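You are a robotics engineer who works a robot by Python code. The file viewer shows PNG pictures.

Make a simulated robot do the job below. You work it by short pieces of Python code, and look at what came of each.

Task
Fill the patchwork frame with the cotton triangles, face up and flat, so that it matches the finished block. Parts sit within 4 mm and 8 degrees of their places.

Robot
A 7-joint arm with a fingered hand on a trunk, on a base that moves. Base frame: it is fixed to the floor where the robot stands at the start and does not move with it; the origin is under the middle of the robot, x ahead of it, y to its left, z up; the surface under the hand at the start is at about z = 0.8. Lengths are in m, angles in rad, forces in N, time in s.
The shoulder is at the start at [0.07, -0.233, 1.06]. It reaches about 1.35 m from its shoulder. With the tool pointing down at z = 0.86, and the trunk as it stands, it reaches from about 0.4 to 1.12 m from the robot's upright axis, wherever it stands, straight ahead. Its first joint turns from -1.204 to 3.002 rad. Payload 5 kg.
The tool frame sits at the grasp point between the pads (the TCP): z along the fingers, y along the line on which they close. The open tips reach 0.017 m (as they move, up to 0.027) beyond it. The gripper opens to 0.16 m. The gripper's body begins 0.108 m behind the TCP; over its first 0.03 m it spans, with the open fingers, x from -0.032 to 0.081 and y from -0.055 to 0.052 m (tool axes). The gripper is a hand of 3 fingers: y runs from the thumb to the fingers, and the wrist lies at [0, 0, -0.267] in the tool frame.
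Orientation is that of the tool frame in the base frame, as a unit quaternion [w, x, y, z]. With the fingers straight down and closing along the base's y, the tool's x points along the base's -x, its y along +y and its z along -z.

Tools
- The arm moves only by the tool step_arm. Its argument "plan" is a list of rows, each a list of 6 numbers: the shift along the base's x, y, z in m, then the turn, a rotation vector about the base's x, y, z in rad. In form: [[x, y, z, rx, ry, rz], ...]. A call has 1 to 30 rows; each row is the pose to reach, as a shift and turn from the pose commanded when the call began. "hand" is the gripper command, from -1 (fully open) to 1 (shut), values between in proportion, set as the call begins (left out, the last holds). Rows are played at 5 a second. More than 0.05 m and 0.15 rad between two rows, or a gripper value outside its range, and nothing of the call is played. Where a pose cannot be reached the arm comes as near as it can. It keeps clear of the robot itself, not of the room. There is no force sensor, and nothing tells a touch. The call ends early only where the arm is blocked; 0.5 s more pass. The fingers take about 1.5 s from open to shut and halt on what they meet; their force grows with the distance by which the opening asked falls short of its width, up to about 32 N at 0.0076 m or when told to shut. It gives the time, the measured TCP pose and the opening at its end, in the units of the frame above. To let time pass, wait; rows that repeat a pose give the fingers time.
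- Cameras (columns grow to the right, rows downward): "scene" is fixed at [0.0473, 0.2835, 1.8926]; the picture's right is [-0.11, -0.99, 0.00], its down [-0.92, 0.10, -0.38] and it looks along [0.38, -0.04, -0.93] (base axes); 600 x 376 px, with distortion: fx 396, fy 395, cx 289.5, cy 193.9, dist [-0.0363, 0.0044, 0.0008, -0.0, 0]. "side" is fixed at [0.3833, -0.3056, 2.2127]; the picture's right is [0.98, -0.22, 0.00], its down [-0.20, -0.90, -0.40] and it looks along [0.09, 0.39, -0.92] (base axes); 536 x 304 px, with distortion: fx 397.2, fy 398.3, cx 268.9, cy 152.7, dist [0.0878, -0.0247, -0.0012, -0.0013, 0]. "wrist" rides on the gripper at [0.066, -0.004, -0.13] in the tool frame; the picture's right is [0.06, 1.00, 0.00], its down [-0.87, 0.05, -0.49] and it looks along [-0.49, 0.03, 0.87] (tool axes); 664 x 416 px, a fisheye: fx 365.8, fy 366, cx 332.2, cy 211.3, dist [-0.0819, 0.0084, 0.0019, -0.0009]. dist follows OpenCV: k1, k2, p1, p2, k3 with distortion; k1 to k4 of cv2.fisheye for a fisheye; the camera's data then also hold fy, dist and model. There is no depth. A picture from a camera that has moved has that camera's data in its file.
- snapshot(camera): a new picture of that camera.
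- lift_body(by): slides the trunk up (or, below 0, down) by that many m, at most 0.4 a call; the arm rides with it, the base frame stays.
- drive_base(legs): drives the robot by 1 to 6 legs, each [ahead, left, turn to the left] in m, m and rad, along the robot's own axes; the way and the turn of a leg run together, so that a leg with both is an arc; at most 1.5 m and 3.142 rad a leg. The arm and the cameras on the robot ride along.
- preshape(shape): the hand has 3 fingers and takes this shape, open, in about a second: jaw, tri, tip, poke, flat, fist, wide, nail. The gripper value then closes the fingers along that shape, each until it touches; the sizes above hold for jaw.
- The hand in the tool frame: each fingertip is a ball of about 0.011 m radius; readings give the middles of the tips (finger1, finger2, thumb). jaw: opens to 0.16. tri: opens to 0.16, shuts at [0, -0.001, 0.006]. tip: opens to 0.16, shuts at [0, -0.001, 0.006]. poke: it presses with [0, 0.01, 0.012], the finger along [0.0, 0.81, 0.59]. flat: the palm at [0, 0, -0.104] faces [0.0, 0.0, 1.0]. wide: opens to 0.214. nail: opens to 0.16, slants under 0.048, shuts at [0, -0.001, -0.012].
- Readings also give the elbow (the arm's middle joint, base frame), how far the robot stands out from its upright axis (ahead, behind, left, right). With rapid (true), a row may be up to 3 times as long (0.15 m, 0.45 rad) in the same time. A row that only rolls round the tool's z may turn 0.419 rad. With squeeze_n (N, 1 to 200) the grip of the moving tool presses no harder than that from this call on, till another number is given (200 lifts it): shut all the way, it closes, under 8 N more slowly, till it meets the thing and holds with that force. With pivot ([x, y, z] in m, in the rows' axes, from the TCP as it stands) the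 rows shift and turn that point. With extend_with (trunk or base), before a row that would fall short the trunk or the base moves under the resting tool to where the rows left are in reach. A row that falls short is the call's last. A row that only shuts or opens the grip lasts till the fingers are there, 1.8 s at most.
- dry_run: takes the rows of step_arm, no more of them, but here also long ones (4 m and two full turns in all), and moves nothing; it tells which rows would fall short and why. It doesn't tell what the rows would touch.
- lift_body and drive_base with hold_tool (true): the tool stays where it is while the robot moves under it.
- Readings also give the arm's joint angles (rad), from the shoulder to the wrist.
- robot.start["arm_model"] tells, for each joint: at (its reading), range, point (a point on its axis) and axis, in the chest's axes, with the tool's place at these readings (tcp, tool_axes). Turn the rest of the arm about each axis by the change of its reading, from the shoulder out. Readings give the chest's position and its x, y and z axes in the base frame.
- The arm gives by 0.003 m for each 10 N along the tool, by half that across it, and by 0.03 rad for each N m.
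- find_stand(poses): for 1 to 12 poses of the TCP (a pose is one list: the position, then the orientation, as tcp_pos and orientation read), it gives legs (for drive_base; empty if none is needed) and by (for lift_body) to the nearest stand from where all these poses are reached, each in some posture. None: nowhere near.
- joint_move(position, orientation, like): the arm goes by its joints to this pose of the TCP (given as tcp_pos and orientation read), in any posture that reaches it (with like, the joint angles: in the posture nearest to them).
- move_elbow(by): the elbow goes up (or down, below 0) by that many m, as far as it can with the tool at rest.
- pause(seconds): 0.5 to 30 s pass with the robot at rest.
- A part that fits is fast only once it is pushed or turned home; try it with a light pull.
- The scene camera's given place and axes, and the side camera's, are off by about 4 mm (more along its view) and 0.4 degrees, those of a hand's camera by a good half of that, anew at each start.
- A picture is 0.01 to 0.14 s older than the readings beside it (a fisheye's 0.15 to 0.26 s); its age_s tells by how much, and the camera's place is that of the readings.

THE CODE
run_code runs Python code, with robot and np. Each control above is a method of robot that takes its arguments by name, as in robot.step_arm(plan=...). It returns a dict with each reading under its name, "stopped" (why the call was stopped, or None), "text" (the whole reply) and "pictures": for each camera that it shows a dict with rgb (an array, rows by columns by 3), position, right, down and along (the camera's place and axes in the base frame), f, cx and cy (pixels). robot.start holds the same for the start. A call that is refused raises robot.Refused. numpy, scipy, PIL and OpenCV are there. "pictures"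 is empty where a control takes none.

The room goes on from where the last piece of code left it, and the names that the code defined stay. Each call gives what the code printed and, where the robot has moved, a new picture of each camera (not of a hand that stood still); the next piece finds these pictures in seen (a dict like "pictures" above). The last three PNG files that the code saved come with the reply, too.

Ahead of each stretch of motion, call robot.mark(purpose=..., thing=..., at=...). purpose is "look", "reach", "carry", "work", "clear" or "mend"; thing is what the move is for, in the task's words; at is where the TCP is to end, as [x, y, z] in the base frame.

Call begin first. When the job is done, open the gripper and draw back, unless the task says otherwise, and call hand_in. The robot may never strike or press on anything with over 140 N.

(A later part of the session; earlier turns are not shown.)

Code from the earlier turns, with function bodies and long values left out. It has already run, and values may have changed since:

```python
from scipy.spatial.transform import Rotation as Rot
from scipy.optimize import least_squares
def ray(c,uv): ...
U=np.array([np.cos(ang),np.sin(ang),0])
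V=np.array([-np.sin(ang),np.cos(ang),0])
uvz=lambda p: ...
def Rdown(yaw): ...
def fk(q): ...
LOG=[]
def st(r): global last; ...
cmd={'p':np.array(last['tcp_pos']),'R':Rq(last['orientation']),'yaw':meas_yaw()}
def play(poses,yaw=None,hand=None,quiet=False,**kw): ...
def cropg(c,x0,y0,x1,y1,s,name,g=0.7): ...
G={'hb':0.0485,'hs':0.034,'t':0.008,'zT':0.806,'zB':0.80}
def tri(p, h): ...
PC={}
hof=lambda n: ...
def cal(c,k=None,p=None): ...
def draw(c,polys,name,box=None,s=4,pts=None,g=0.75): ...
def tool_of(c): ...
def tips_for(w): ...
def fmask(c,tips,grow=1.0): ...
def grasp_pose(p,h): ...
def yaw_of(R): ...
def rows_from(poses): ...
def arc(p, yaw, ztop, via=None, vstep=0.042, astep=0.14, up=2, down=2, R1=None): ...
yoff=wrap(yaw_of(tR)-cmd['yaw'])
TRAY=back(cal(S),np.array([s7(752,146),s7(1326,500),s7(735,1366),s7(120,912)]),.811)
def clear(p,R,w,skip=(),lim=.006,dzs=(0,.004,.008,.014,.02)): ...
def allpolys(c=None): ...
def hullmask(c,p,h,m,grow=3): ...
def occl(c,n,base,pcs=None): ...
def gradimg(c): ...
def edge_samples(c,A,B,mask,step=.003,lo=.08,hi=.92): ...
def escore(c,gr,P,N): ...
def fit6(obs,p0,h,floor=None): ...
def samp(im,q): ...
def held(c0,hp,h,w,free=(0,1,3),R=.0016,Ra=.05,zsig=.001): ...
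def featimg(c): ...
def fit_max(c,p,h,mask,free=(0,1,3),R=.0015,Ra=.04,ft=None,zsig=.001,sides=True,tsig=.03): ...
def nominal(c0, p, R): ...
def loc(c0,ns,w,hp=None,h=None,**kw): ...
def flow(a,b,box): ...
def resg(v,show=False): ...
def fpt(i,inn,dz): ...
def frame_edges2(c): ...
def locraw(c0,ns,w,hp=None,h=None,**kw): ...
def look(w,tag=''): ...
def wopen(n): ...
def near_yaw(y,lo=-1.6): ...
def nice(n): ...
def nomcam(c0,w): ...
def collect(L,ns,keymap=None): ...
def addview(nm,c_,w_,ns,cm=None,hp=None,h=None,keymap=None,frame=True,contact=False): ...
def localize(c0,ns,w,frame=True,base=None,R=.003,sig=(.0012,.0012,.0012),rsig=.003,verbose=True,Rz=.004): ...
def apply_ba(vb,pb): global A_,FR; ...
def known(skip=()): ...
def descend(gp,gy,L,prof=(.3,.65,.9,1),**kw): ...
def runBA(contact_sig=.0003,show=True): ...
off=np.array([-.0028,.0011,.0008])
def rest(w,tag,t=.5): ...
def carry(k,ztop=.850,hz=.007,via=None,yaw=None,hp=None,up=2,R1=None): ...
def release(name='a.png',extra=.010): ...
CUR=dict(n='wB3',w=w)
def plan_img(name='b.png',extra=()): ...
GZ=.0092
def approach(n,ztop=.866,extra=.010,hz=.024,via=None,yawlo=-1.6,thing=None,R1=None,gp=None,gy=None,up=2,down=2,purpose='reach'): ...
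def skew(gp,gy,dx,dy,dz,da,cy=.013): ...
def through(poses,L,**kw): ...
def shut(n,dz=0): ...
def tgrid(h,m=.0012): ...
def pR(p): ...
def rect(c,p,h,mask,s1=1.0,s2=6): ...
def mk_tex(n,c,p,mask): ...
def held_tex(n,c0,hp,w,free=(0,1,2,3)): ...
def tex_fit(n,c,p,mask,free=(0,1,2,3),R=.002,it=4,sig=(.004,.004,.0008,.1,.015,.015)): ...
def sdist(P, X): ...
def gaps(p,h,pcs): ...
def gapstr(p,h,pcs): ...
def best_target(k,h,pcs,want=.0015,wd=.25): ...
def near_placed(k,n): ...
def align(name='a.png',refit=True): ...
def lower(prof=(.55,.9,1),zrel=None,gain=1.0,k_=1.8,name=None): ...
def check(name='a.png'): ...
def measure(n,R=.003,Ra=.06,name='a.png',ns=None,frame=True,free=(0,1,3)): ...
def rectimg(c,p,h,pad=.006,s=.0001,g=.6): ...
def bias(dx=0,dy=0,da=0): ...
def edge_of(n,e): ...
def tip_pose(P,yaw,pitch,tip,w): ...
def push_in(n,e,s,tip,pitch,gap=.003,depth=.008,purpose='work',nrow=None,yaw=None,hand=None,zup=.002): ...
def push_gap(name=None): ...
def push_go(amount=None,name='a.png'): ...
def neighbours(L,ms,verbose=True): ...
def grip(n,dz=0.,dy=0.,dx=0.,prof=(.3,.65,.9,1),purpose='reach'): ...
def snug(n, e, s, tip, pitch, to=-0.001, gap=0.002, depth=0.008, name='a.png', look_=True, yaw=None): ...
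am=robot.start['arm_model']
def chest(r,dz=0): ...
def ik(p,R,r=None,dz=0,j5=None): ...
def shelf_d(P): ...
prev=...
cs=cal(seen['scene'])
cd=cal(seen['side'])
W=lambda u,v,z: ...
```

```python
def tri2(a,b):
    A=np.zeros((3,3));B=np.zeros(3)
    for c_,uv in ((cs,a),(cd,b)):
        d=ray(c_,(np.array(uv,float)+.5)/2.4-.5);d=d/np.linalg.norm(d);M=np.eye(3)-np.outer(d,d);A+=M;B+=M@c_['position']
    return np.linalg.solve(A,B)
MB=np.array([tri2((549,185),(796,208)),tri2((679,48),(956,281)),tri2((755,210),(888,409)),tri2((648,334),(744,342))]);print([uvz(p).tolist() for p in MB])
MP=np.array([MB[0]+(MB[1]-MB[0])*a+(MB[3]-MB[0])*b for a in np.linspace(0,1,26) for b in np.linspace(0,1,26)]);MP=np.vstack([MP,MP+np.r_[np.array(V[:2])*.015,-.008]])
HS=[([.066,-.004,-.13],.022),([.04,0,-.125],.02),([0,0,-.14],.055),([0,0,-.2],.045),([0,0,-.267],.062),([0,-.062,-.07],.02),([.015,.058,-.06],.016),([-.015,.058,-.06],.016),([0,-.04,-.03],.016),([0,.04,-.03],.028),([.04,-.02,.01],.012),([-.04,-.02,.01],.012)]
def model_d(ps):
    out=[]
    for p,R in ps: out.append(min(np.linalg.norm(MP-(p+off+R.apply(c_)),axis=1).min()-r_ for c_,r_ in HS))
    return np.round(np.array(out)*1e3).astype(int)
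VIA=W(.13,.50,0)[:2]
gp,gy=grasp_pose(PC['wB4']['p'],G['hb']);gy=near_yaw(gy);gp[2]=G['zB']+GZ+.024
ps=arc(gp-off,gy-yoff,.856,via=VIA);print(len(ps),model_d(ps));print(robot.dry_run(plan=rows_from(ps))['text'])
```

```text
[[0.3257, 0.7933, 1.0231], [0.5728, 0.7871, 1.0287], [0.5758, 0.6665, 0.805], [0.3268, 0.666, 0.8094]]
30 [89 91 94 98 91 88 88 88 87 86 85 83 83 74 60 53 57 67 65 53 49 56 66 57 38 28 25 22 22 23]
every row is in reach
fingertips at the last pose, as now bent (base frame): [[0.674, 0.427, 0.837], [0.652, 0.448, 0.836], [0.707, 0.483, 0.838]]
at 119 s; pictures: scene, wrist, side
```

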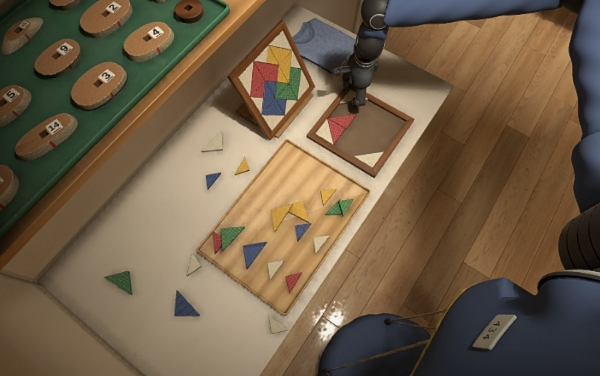

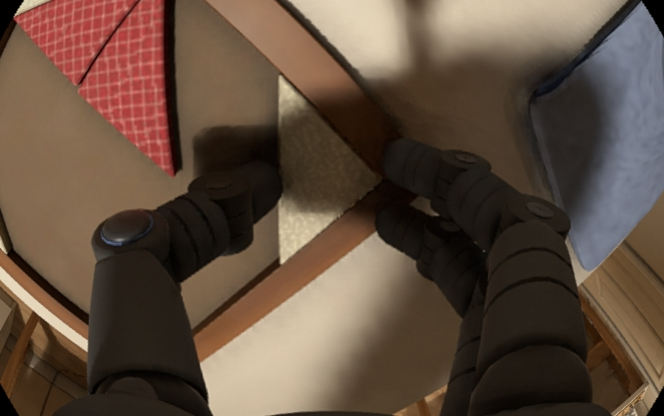

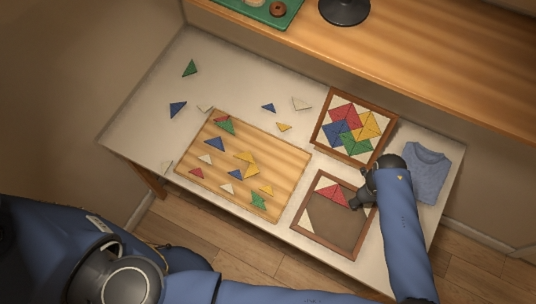

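```python
approach('wB4',ztop=.856,hz=.022,via=VIA)
im=measure('wB4',R=.004)
```

```text
t 125.6 stopped None tcp [0.6841, 0.461, 0.8425] q [0.001, 0.928, -0.372, -0.002] open 0.0468 elbow uvz [0.4244 0.469  1.4001] J [1.669, 0.433, -2.175, 1.257, -1.052, 0.248, -0.646]
loc [-2.   0.5  1. ] [-2.   0.4  1.1 -0.8  0.3 -0.9] sd [0.46 0.3  0.45] n 14 med 0.07 []
wB4 moved [  0.    1.4   0.  -11.3] 0.293 [123, 88, 62] z by size -0.5 tp [0.682  0.461  0.8413]
clear {}
at 126 s; pictures: scene, wrist, side, a.png
```

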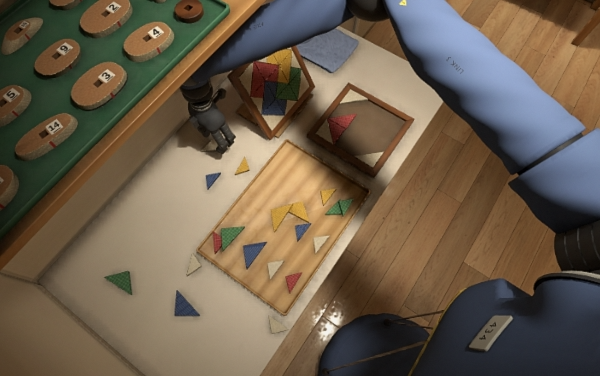

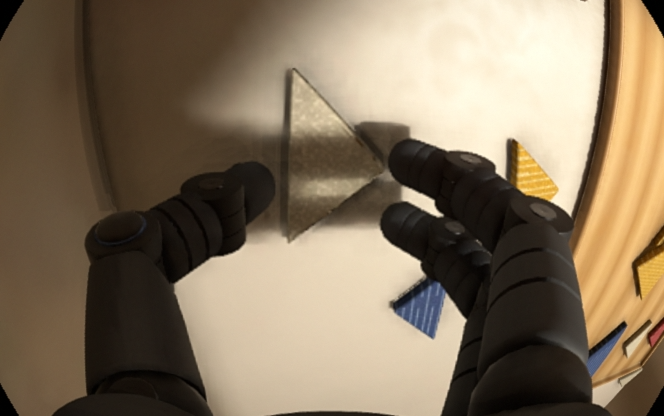

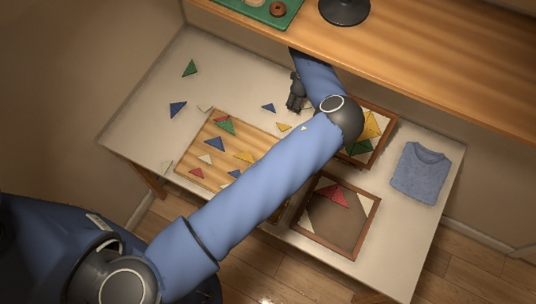

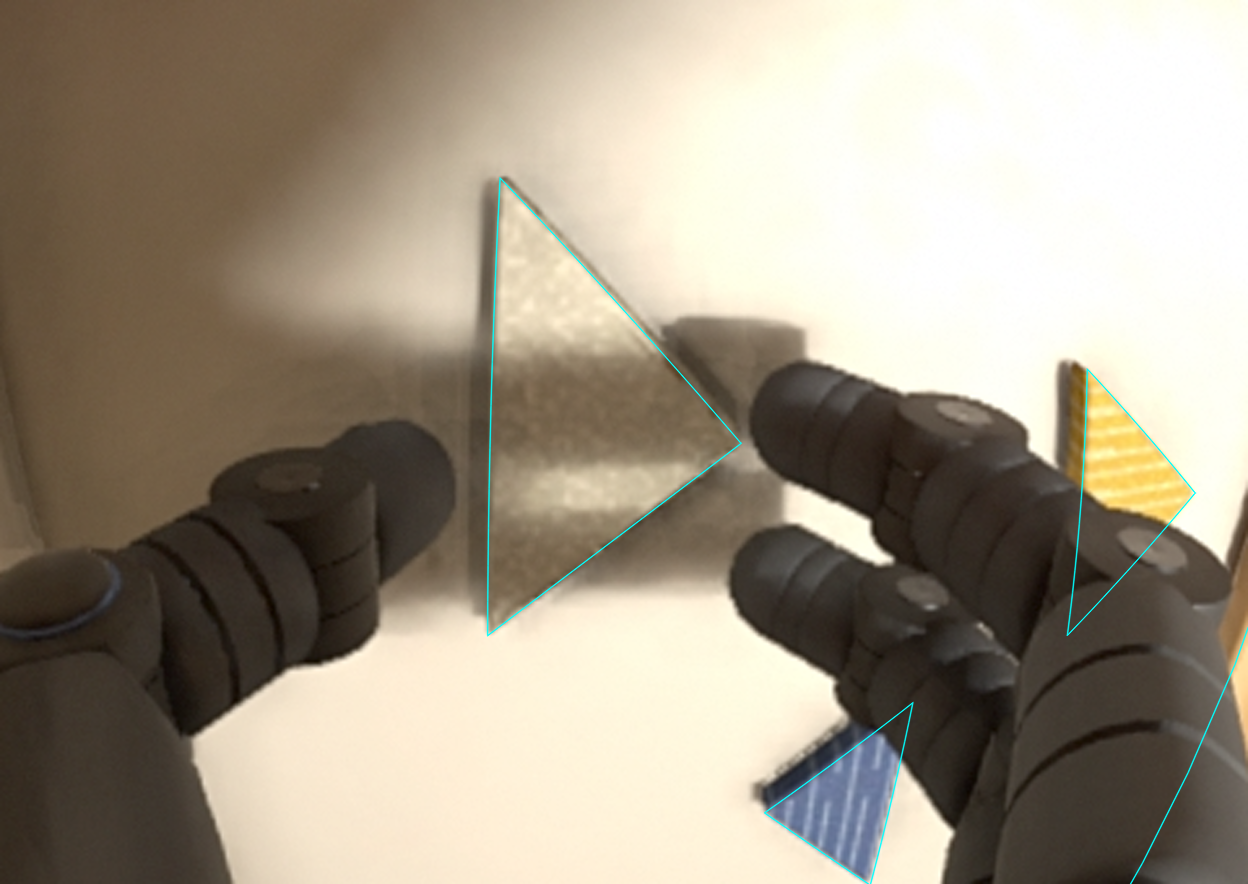

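```python
def go(ps,yaw,check=True,**kw):
    md=model_d(ps).min()
    if md<14: raise RuntimeError(f'model block {model_d(ps)}')
    rows=np.array(rows_from(ps));dd=np.diff(np.vstack([np.zeros(6),rows]),axis=0)
    if np.linalg.norm(dd[:,3:],axis=1).max()>.149 or np.linalg.norm(dd[:,:3],axis=1).max()>.0499: kw['rapid']=True
    if check:
        t=robot.dry_run(plan=rows.tolist())['text']
        if not t.startswith('every'): raise RuntimeError(t)
    return play(ps,yaw,**kw)
r=grip('wB4')
if CUR['ok']: im=carry('wNR',ztop=.852,yaw=np.radians(184),via=W(.22,.46,0)[:2])
```

```text
t 128.0 stopped None tcp [0.6852, 0.4608, 0.8188] q [0.002, 0.926, -0.377, -0.005] open 0.0466 elbow uvz [0.4212 0.4696 1.3824] J [1.634, 0.422, -2.175, 1.223, -1.035, 0.244, -0.651]
t 128.9 stopped None tcp [0.6867, 0.4611, 0.8192] q [0.0, 0.926, -0.378, -0.002] open 0.0318 elbow uvz [0.4183 0.4707 1.3843] J [1.635, 0.424, -2.175, 1.227, -1.033, 0.241, -0.649]
[[0.0151, 0.025, 0.0066], [-0.0145, 0.0266, 0.0069], [0.0009, -0.0293, 0.0049]]
t 134.7 stopped None tcp [0.7099, -0.1201, 0.8409] q [0.001, 0.999, 0.037, -0.001] open 0.0324 elbow uvz [0.7809 0.0145 1.3645] J [1.716, 1.513, -2.11, 1.984, -1.206, -0.152, -1.904]
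held tex [ -0.  -19.5   9.8  -4.6 -28.   -6.7] 0.69 15750 edges [ -0.1 -19.5   9.5   0.5] 0.356
loc [ 1.5 -0.5 -1. ] [ 1.2  0.   0.1 -5.4 -2.3 -1.3] sd [0.24 0.21 0.33] n 152 med 0.29 []
nb 
aim off nominal [-0.   0.1  0. ] {'rim': [1.2, 1.2]}
err xy [ 1.28 -0.19] yaw -5.9 tp [ 0.7099 -0.1194  0.8414] gaps now {'rim': [-0.1, 0.3]}
at 135 s; pictures: scene, wrist, side, a.png
```

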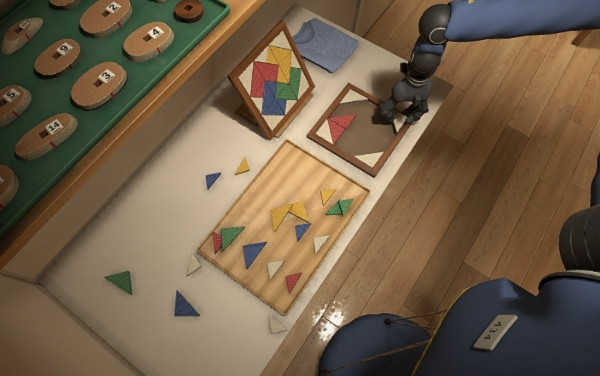

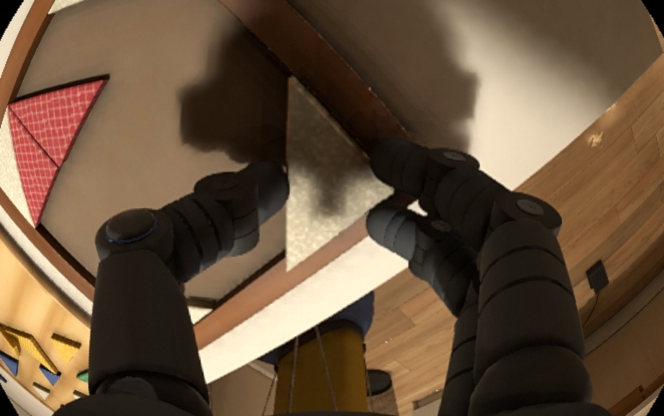

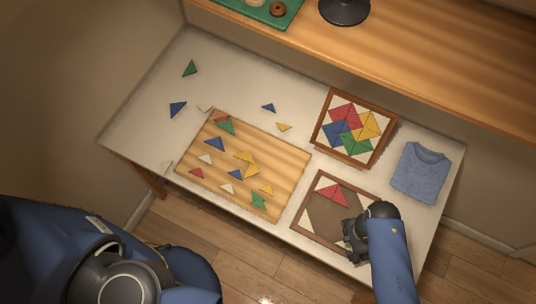

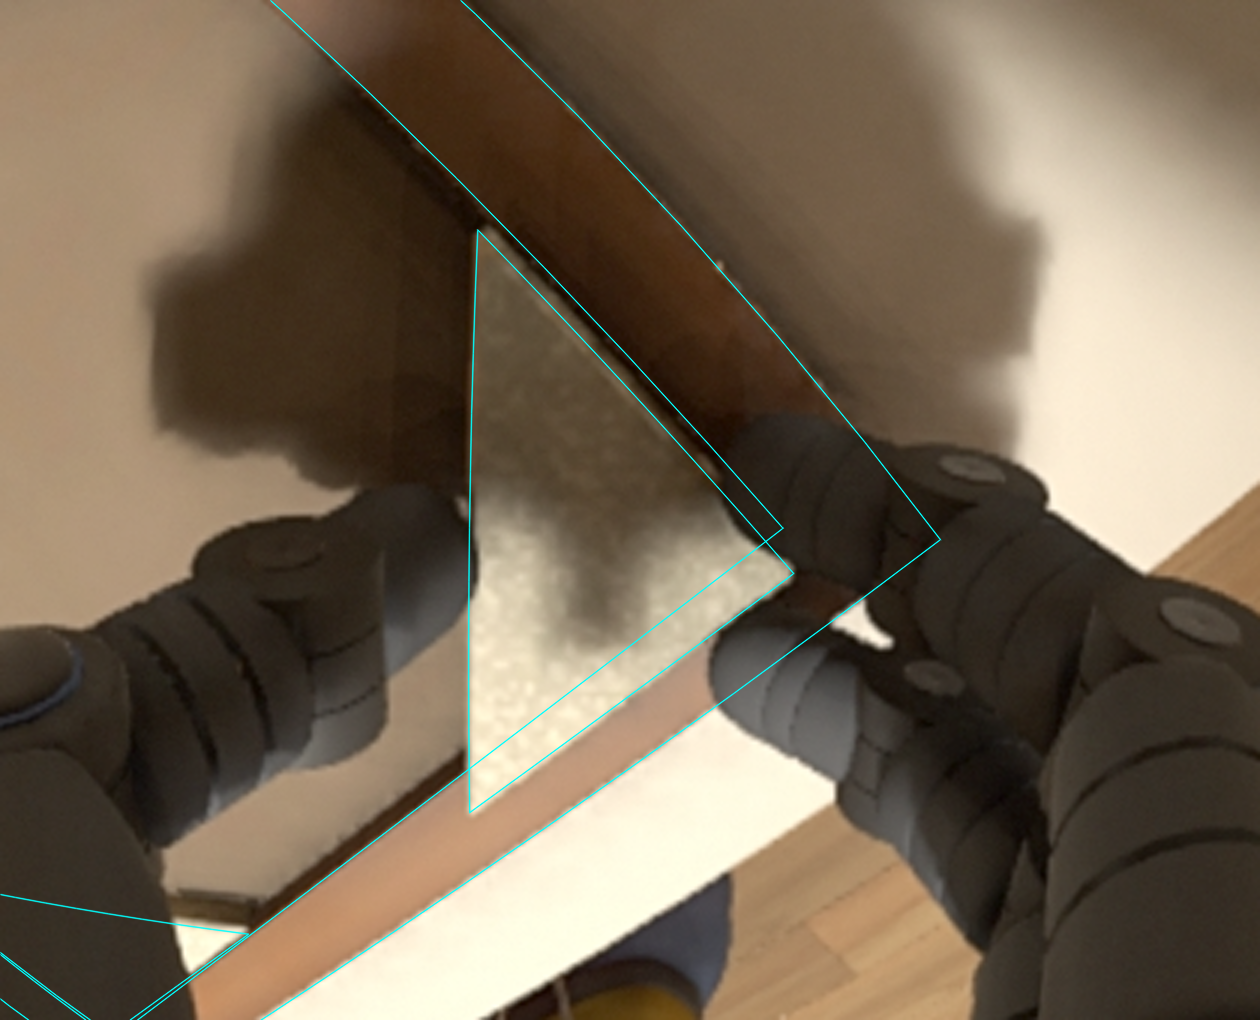

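```python
bias(0,-.4)
lower(zrel=.8330,gain=.95)
if CUR['mingap']>.0007: im=release()
```

```text
t 136.0 stopped None tcp [0.7086, -0.119, 0.8348] q [0.001, 0.999, 0.042, -0.003] open 0.0324 elbow uvz [0.7794 0.0181 1.3636] J [1.702, 1.506, -2.115, 1.981, -1.189, -0.157, -1.913]
held tex [ -0.  -19.5   9.9  -4.8 -28.   -4.6] 0.7 15759 edges [ -0.  -19.5   9.5   0.5] 0.363
loc [ 0.5 -0.5  0. ] [ 0.3  0.   0.5 -5.3 -2.9  1.4] sd [0.22 0.19 0.3 ] n 134 med 0.2 []
nb 
aim off nominal [-0.   0.1  0. ] {'rim': [1.2, 1.2]}
err xy [-0.87 -0.1 ] yaw 2.4 tp [ 0.7079 -0.1189  0.8338] gaps now {'rim': [0.8, 0.9]}
worst corner mm 0.89 min gap 0.75
t 137.6 stopped None tcp [0.709, -0.1188, 0.8344] q [0.001, 0.999, 0.042, -0.003] open 0.0418 elbow uvz [0.7794 0.0181 1.3636] J [1.702, 1.506, -2.115, 1.979, -1.187, -0.157, -1.913]
loc [ 0.5  0.  -1. ] [ 0.8  0.3  0.  -6.1 -2.5  2. ] sd [0.22 0.19 0.3 ] n 137 med 0.23 []
tex 0.7 edges-tex [-0.3 -0.   6.3] 0.41 corner heights [1.3 0.  0.9] 0.71
nb 
placed wNR err [-0.48  2.78] -33.9 slide in tool axes [ 0.62 -2.33] -36.3 gaps {'rim': [1.8, 2.2]}
at 138 s; pictures: scene, wrist, side, a.png
```

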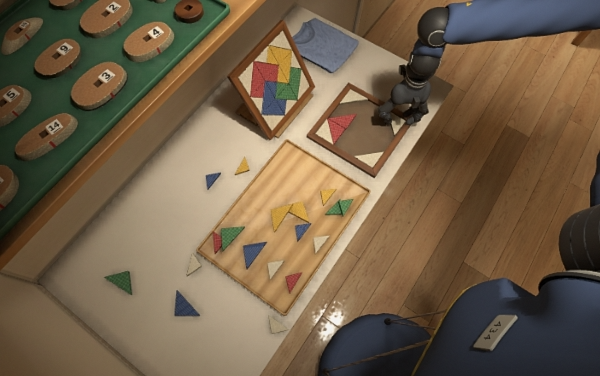

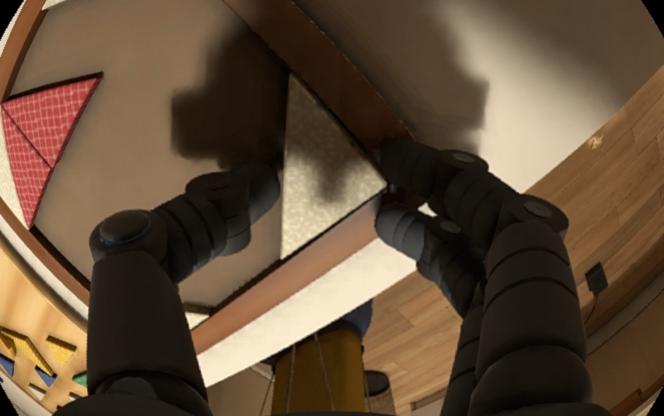

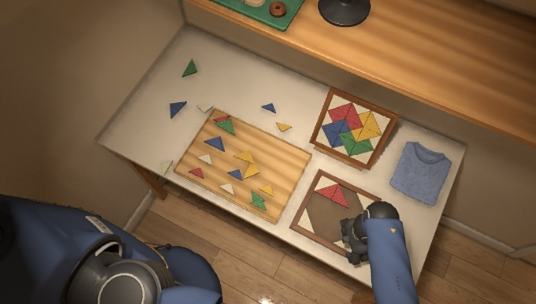

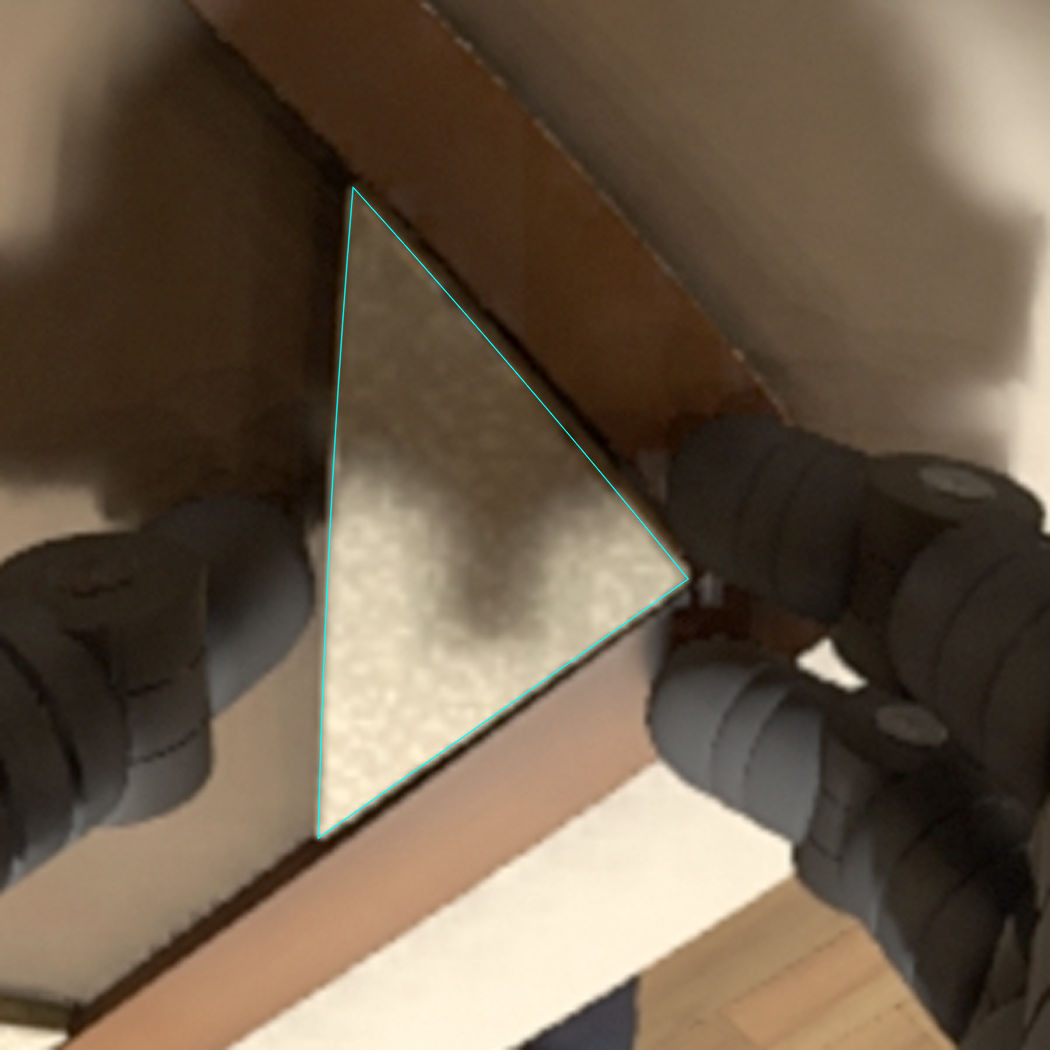

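```python
snug('wB4','hyp',G['hb']+.002,'thumb',-.13,to=-.001)
```

```text
out 2.8 push 3.8
t 139.4 stopped None tcp [0.705, -0.123, 0.8315] q [0.063, 0.998, 0.018, -0.001] open 0.0422 elbow uvz [0.7709 0.0654 1.3658] J [1.686, 1.424, -2.117, 1.967, -1.29, -0.178, -1.782]
loc [0.5 0.  1. ] [ 0.8 -0.3  1.1 -0.6  0.6 -0.7] sd [0.25 0.13 0.22] n 88 med 0.15 []
nb 
cc 0.67 tip gap -2.16 tip z [0.823] edge out of place 0.49 err [0.32 0.51] -6.4 {'rim': [0.9, 1.4]}
at 140 s; pictures: scene, wrist, side, a.png
```

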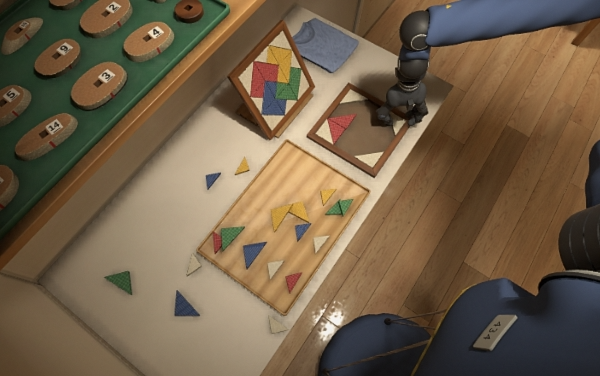

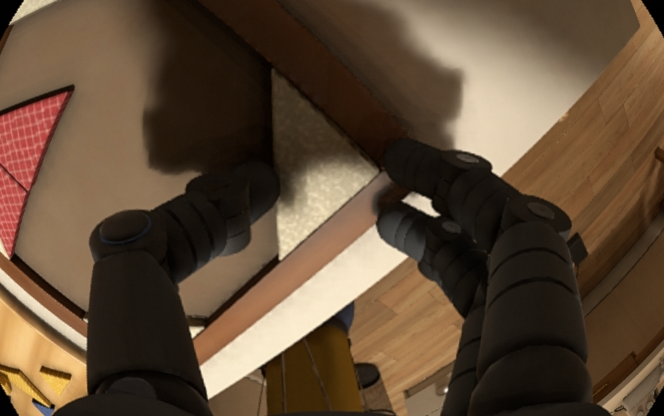

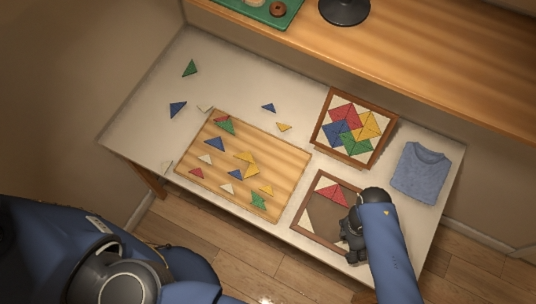

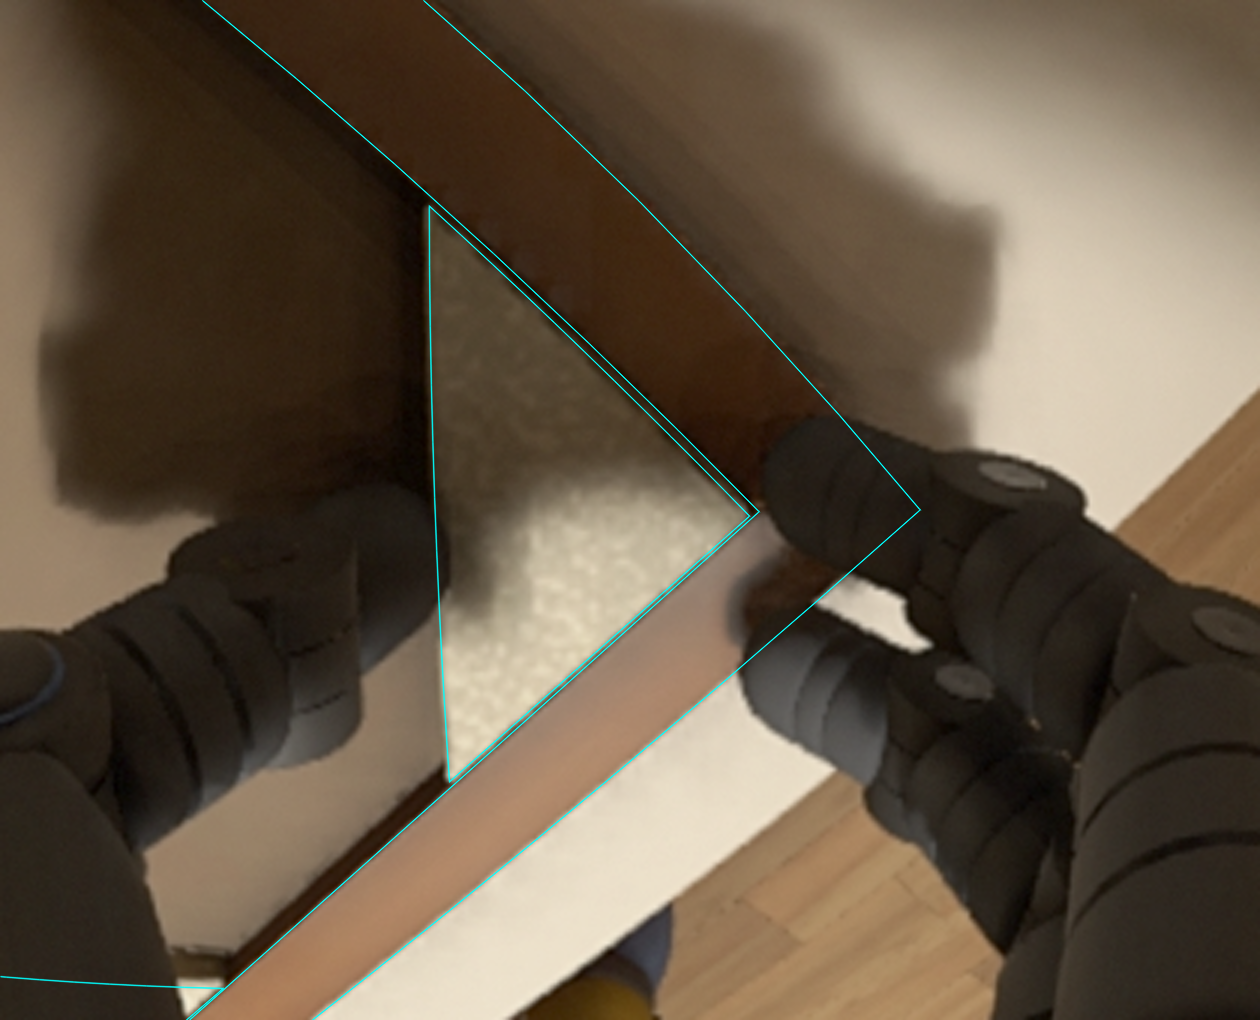

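```python
approach('wS3',ztop=.858,hz=.022,extra=.008)
im=measure('wS3',R=.005,Ra=.1)
```

```text
t 145.5 stopped None tcp [0.308, 0.5317, 0.8422] q [0.001, 0.991, -0.131, 0.0] open 0.0299 elbow uvz [0.2739 0.4999 1.3545] J [1.569, 0.161, -1.929, 1.574, -1.213, -0.005, -0.599]
Traceback (most recent call last):
  File "code77", line 88, in measure
    L=loc(CUR['hov'],known((n,)) if ns is None else ns,CUR['w'],frame=frame,sig=(.002,.002,.002));m=occl(L,n,L['base']);ft=featimg(L)
  File "code35", line 11, in loc
    return localize(c,ns,w,base=base,**kw)
  File "code45", line 15, in localize
    uv=proj(cc,P[None]-Dd[i:i+500,None]);gg=samp(gr[0],uv)*N[None,:,:1]+samp(gr[1],uv)*N[None,:,1:];sc_.append(np.sqrt(np.linalg.norm(gg,axis=2)).mean(1))
                                            ~~~~^^^^^^^^^^
  File "code32", line 8, in samp
    q=q.astype(np.float32);return cv2.remap(im,q[...,0],q[...,1],cv2.INTER_CUBIC)
                                  ~~~~~~~~~^^^^^^^^^^^^^^^^^^^^^^^^^^^^^^^^^^^^^^
cv2.error: OpenCV(4.12.0) /io/opencv/modules/imgproc/src/imgwarp.cpp:1703: error: (-215:Assertion failed) !_map1.empty() in function 'remap'
at 146 s; pictures: scene, wrist, side
```

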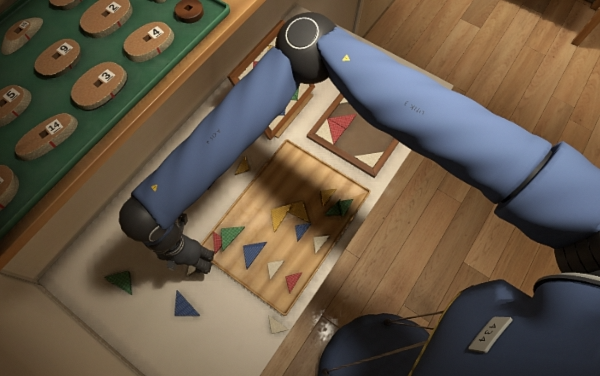

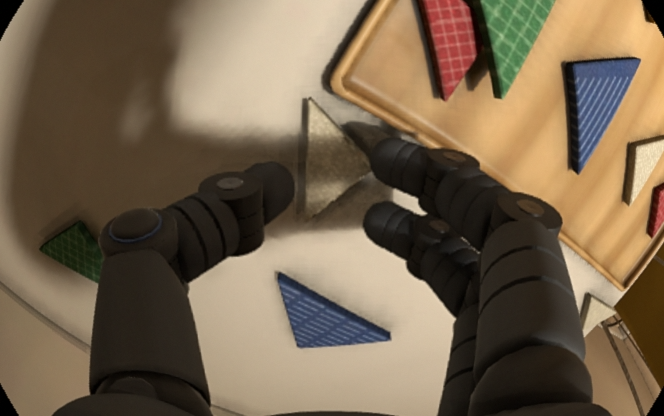

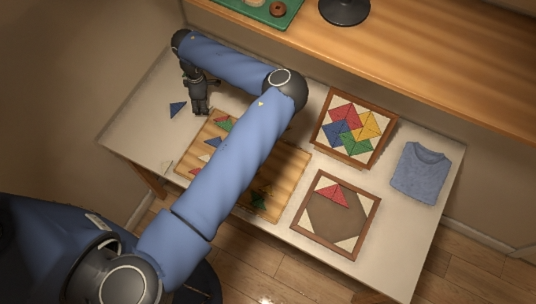

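```python
def loc_free(c0,ns,w,R=.005):
    c=nominal(c0,cmd['p']+off,Rot.from_euler('z',yoff)*cmd['R']);base=fmask(c,tips_for(w),1.06);L=dict(cal(c));L['tp'],L['tR']=tool_of(c);L['base']=base;ft=featimg(L);dz=[];ww=[];fits={}
    for n in ns:
        m=occl(L,n,base);p,e,k=fit_max(L,PC[n]['p'],hof(n),m,R=R,Ra=.08,ft=ft)
        if k is None: continue
        pz,ez,k=fit_max(L,p,hof(n),m,R=.0008,Ra=.01,ft=ft,free=(0,1,2,3),zsig=.004);print('  ',n,np.round((pz-PC[n]['p'])[:4]*1e3,1),round(ez,3),k)
        dz.append(pz[2]-p[2]);ww.append(min(k)/40*hof(n)/.048);fits[n]=p
    d=np.dot(dz,ww)/(np.sum(ww)+.5);print('camera z corrected by',round(-d*1e3,2));L['position']=L['position']-[0,0,d];L['tp']=L['tp']-[0,0,d]
    for n in fits: PC[n]['p']=fit_max(L,fits[n],hof(n),occl(L,n,base),R=.0012,Ra=.02,ft=ft)[0]
    return L
def measure(n,R=.003,Ra=.06,name='a.png',ns=None,frame=True,free=(0,1,3),alone=None):
    L=loc_free(CUR['hov'],alone,CUR['w']) if alone else loc(CUR['hov'],known((n,)) if ns is None else ns,CUR['w'],frame=frame,sig=(.002,.002,.002));m=occl(L,n,L['base']);ft=featimg(L)
    p,e,k=fit_max(L,PC[n]['p'],hof(n),m,R=R,Ra=Ra,ft=ft,free=free);pz,ez,_=fit_max(L,p,hof(n),m,R=.0008,Ra=.01,ft=ft,free=(0,1,2,3),zsig=.003)
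    print(n,'moved',np.round((p-PC[n]['p'])[:4]*1e3,1),round(e,3),k,'z by size',round((pz[2]-p[2])*1e3,1),'tp',np.round(L['tp'],4));PC[n]['p']=p;CUR['L']=L;mk_tex(n,L,p,m)
    gp,gy=grasp_pose(p,hof(n));gp[2]=p[2]+GZ;print('clear',clear(gp,Rdown(gy),CUR['w'],skip=(n,),lim=.003))
    return draw(L,allpolys(L)+[TRAY],name,(100,0,660,380),2.4)
im=measure('wS3',alone=['wS3','bB2','bB1'])
L=CUR['L'];draw(L,[tri(PC['wS3']['p'],G['hs']),TRAY],'b.png',(270,40,470,240),6);print(last['fingertips'])
```

```text
wS3 [ 0.3  0.5 -2.  -1.5] 0.292 [76, 61, 40]
   bB2 [-3.2  1.2 -5.7  4.4] 0.407 [62, 176, 62]
   bB1 [ 2.3  2.6  0.  -3.3] 0.469 [124, 88, 124]
camera z corrected by 2.08
wS3 moved [-0.   0.   0.  -0.2] 0.293 [76, 61, 40] z by size -0.4 tp [0.3079 0.5312 0.8423]
clear {(0, 'rim'): -2.0}
[[0.0153, 0.0266, 0.0061], [-0.015, 0.0265, 0.0063], [0.0003, -0.0269, 0.0048]]
at 146 s; pictures: a.png, b.png
```

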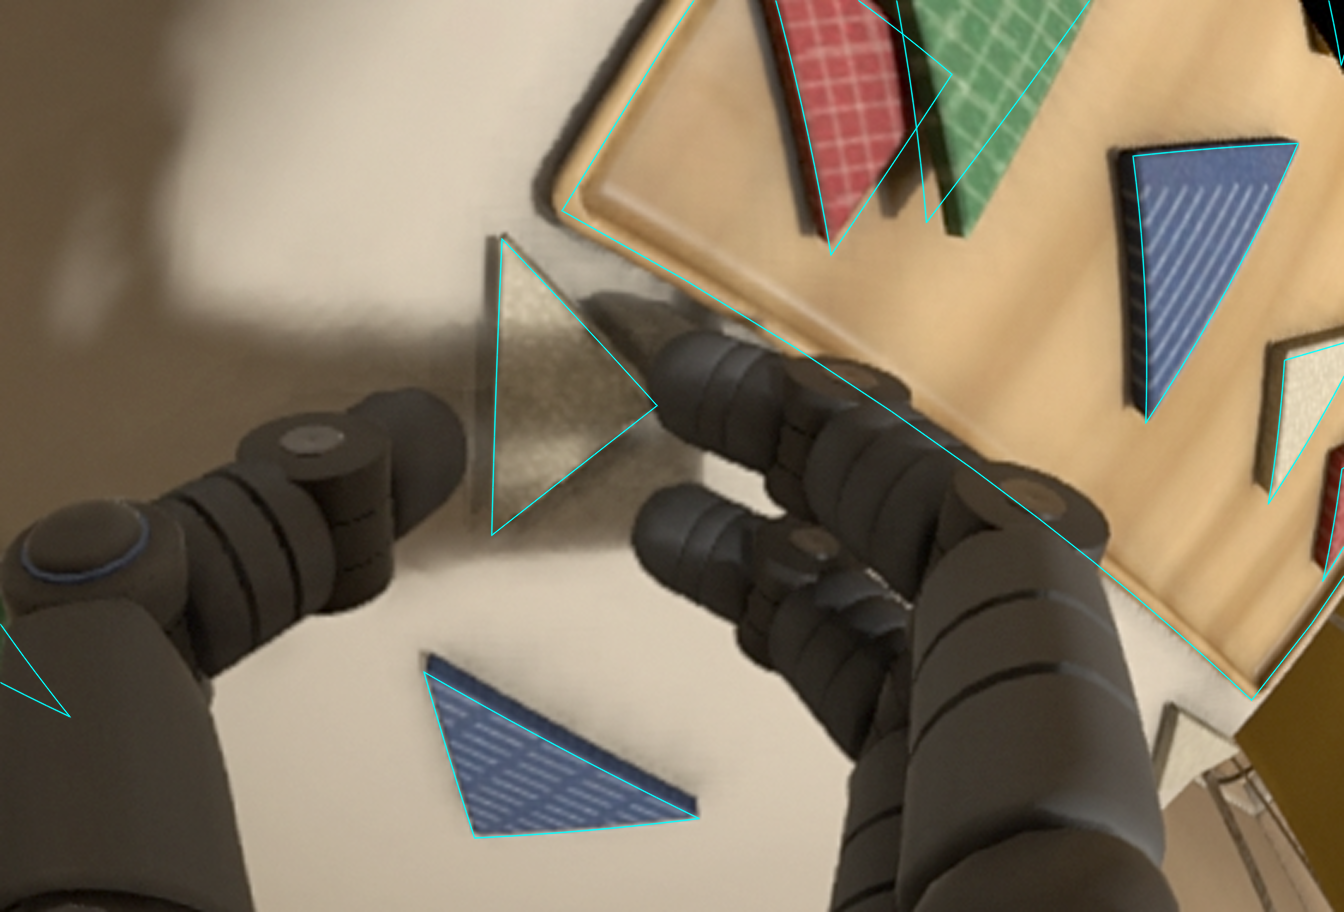

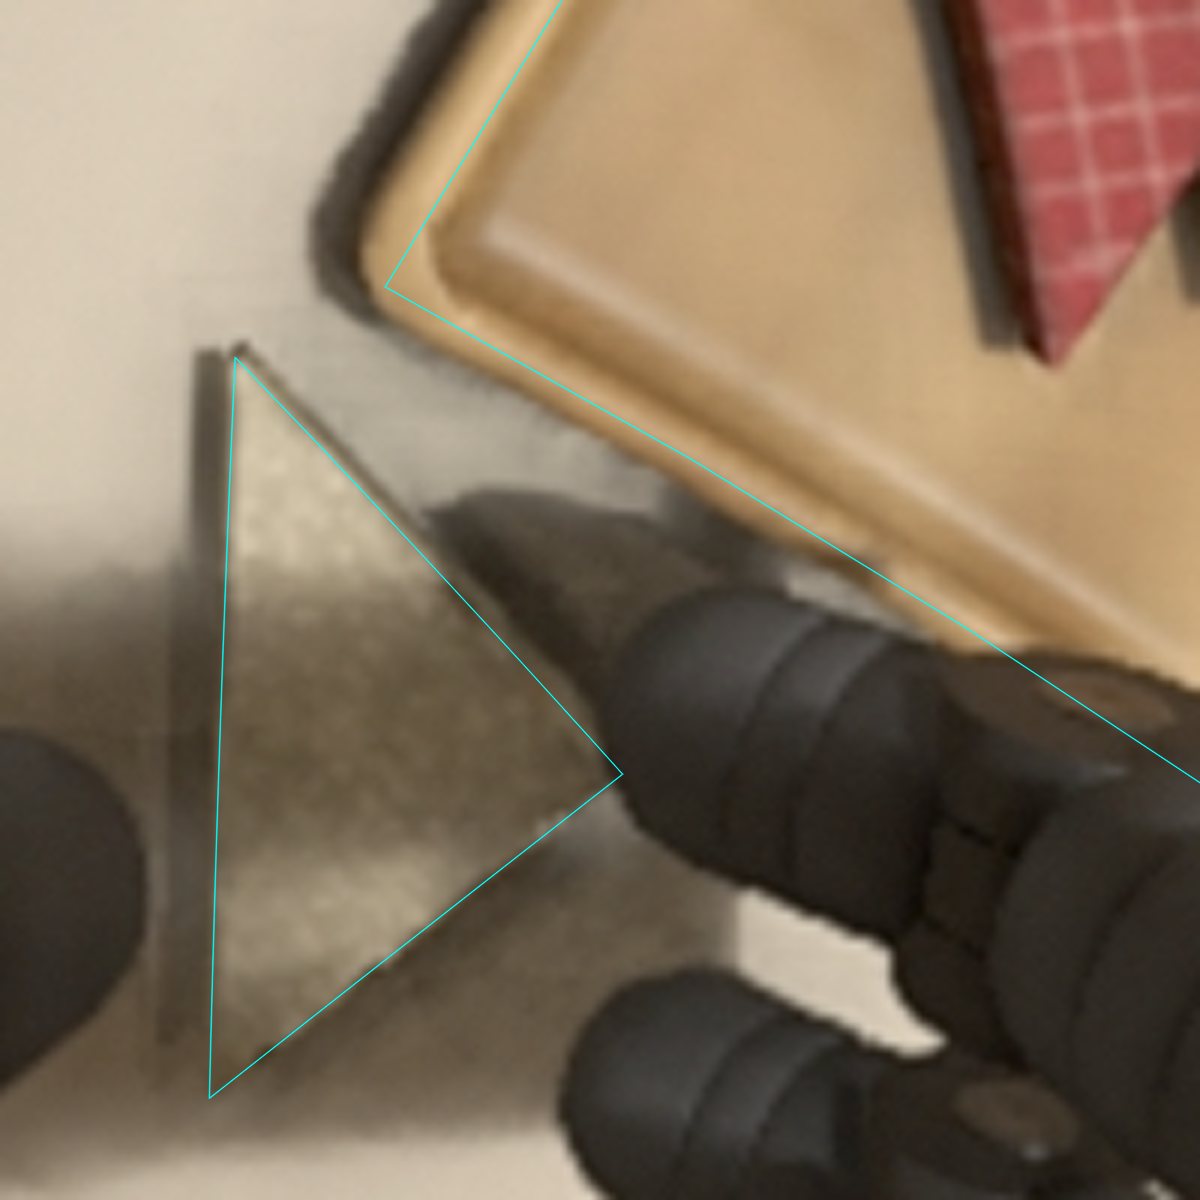

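```python
gp,gy=grasp_pose(PC['wS3']['p'],G['hs']);gp[2]=G['zB']+GZ
for a in [(0,0,0,0),(-2,0,0,0),(-2,-1,0,0),(-3,-1,0,0),(-3,-2,0,0),(-2,-1,3,0),(-2,-1,6,0),(-4,-1,0,0),(-3,0,0,-.1),(-3,0,0,.1),(-4,1,0,.1)]:
    p_,y_=skew(gp,gy,*a,cy=.006);print(a,clear(p_,Rdown(y_),CUR['w'],lim=.004))
```

```text
(0, 0, 0, 0) {(0, 'wS3'): 2.9, (0, 'rim'): -2.0, (1, 'wS3'): 2.9}
(-2, 0, 0, 0) {(0, 'wS3'): 1.5, (0, 'rim'): -0.2}
(-2, -1, 0, 0) {(0, 'wS3'): 0.8, (0, 'rim'): 0.2, (1, 'wS3'): 3.6}
(-3, -1, 0, 0) {(0, 'wS3'): 0.1, (0, 'rim'): 1.1}
(-3, -2, 0, 0) {(0, 'wS3'): -0.5, (0, 'rim'): 1.5, (1, 'wS3'): 3.6}
(-2, -1, 3, 0) {(0, 'wS3'): 1.9, (0, 'rim'): 1.1}
(-2, -1, 6, 0) {(0, 'wS3'): 3.5, (0, 'rim'): 2.5}
(-4, -1, 0, 0) {(0, 'wS3'): -0.5, (0, 'rim'): 2.0}
(-3, 0, 0, -0.1) {(0, 'wS3'): 0.4, (0, 'rim'): 1.9, (2, 'wS3'): 3.9}
(-3, 0, 0, 0.1) {(0, 'wS3'): 1.0, (0, 'rim'): -0.3, (2, 'wS3'): 3.9}
(-4, 1, 0, 0.1) {(0, 'wS3'): 1.0, (0, 'rim'): 0.2, (2, 'wS3'): 2.9}
at 146 s; pictures: none, as the robot has not moved
```

```python
r=grip('wS3',dx=-.002,dy=-.0022);print(CUR['ok'])
cg=look(r['opening'],'grip');o=held_tex('wS3',cg,np.array([0,-.012,.0095,0]),r['opening'],(0,1,2,3,4,5));print(np.round(o[0]*1e3,1),o[1:])
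cropg(cg,230,70,450,270,5,'b.png')
if CUR['ok'] and abs(o[0][0])<.002 and o[0][2]<.0108:
    CUR['hp']=o[0][:4]*[.5,1,1,.5];im=carry('wF',ztop=.852,yaw=np.radians(139),via=W(.2,.53,0)[:2])
```

```text
t 147.2 stopped None tcp [0.3081, 0.5346, 0.8186] q [0.001, 0.991, -0.132, 0.0] open 0.03 elbow uvz [0.2672 0.5054 1.3389] J [1.541, 0.148, -1.941, 1.543, -1.196, -0.023, -0.614]
t 148.2 stopped None tcp [0.3076, 0.5362, 0.818] q [-0.001, 0.992, -0.13, -0.002] open 0.018 elbow uvz [0.2672 0.5028 1.3382] J [1.541, 0.15, -1.941, 1.545, -1.194, -0.024, -0.616]
[[0.0154, 0.0202, 0.006], [-0.0156, 0.0191, 0.0071], [0.0001, -0.0209, 0.0045]]
True
[  0.4 -11.5  10.8 -14.    0.6  -7.8] (0.63, 6734)
t 153.3 stopped None tcp [0.7612, 0.0713, 0.8418] q [0.0, 0.938, -0.346, -0.002] open 0.0178 elbow uvz [0.7179 0.2085 1.3805] J [1.686, 1.145, -2.091, 1.754, -1.154, -0.03, -0.979]
held tex [  0.7 -11.    9.9 -18.6   9.8  17.1] 0.58 6683 edges [  1.2 -11.2   9.5   2.2] 0.379
loc [ 0.   0.5 -1. ] [-0.4  0.4 -0.6  2.5 -4.1  2.2] sd [0.14 0.16 0.26] n 168 med 0.26 []
nb  rBb:[ 0.4 -0.5  0.5],1,cc0.73,n1049; wFR:[0.4 0.2 1. ],3,cc0.67,n7591; rBa:[ 0.1 -0.1 -0.1],1,cc0.9,n3273;
aim off nominal [ 0.6 -0.7  0.5] {'rim': [1.1, 1.2], 'rBb': [1.4, 2.5], 'wFR': [2.2, 2.2], 'wFL': [3.5, 3.5], 'rBa': [3.4, 3.6]}
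err xy [-0.9   0.44] yaw -10.0 tp [0.7602 0.0712 0.8407] gaps now {'rim': [1.1, 1.7], 'rBb': [0.3, 1.9], 'wFR': [3.3, 3.3], 'wFL': [2.6, 2.6], 'rBa': [2.4, 2.7]}
at 154 s; pictures: scene, wrist, side, b.png, a.png
```

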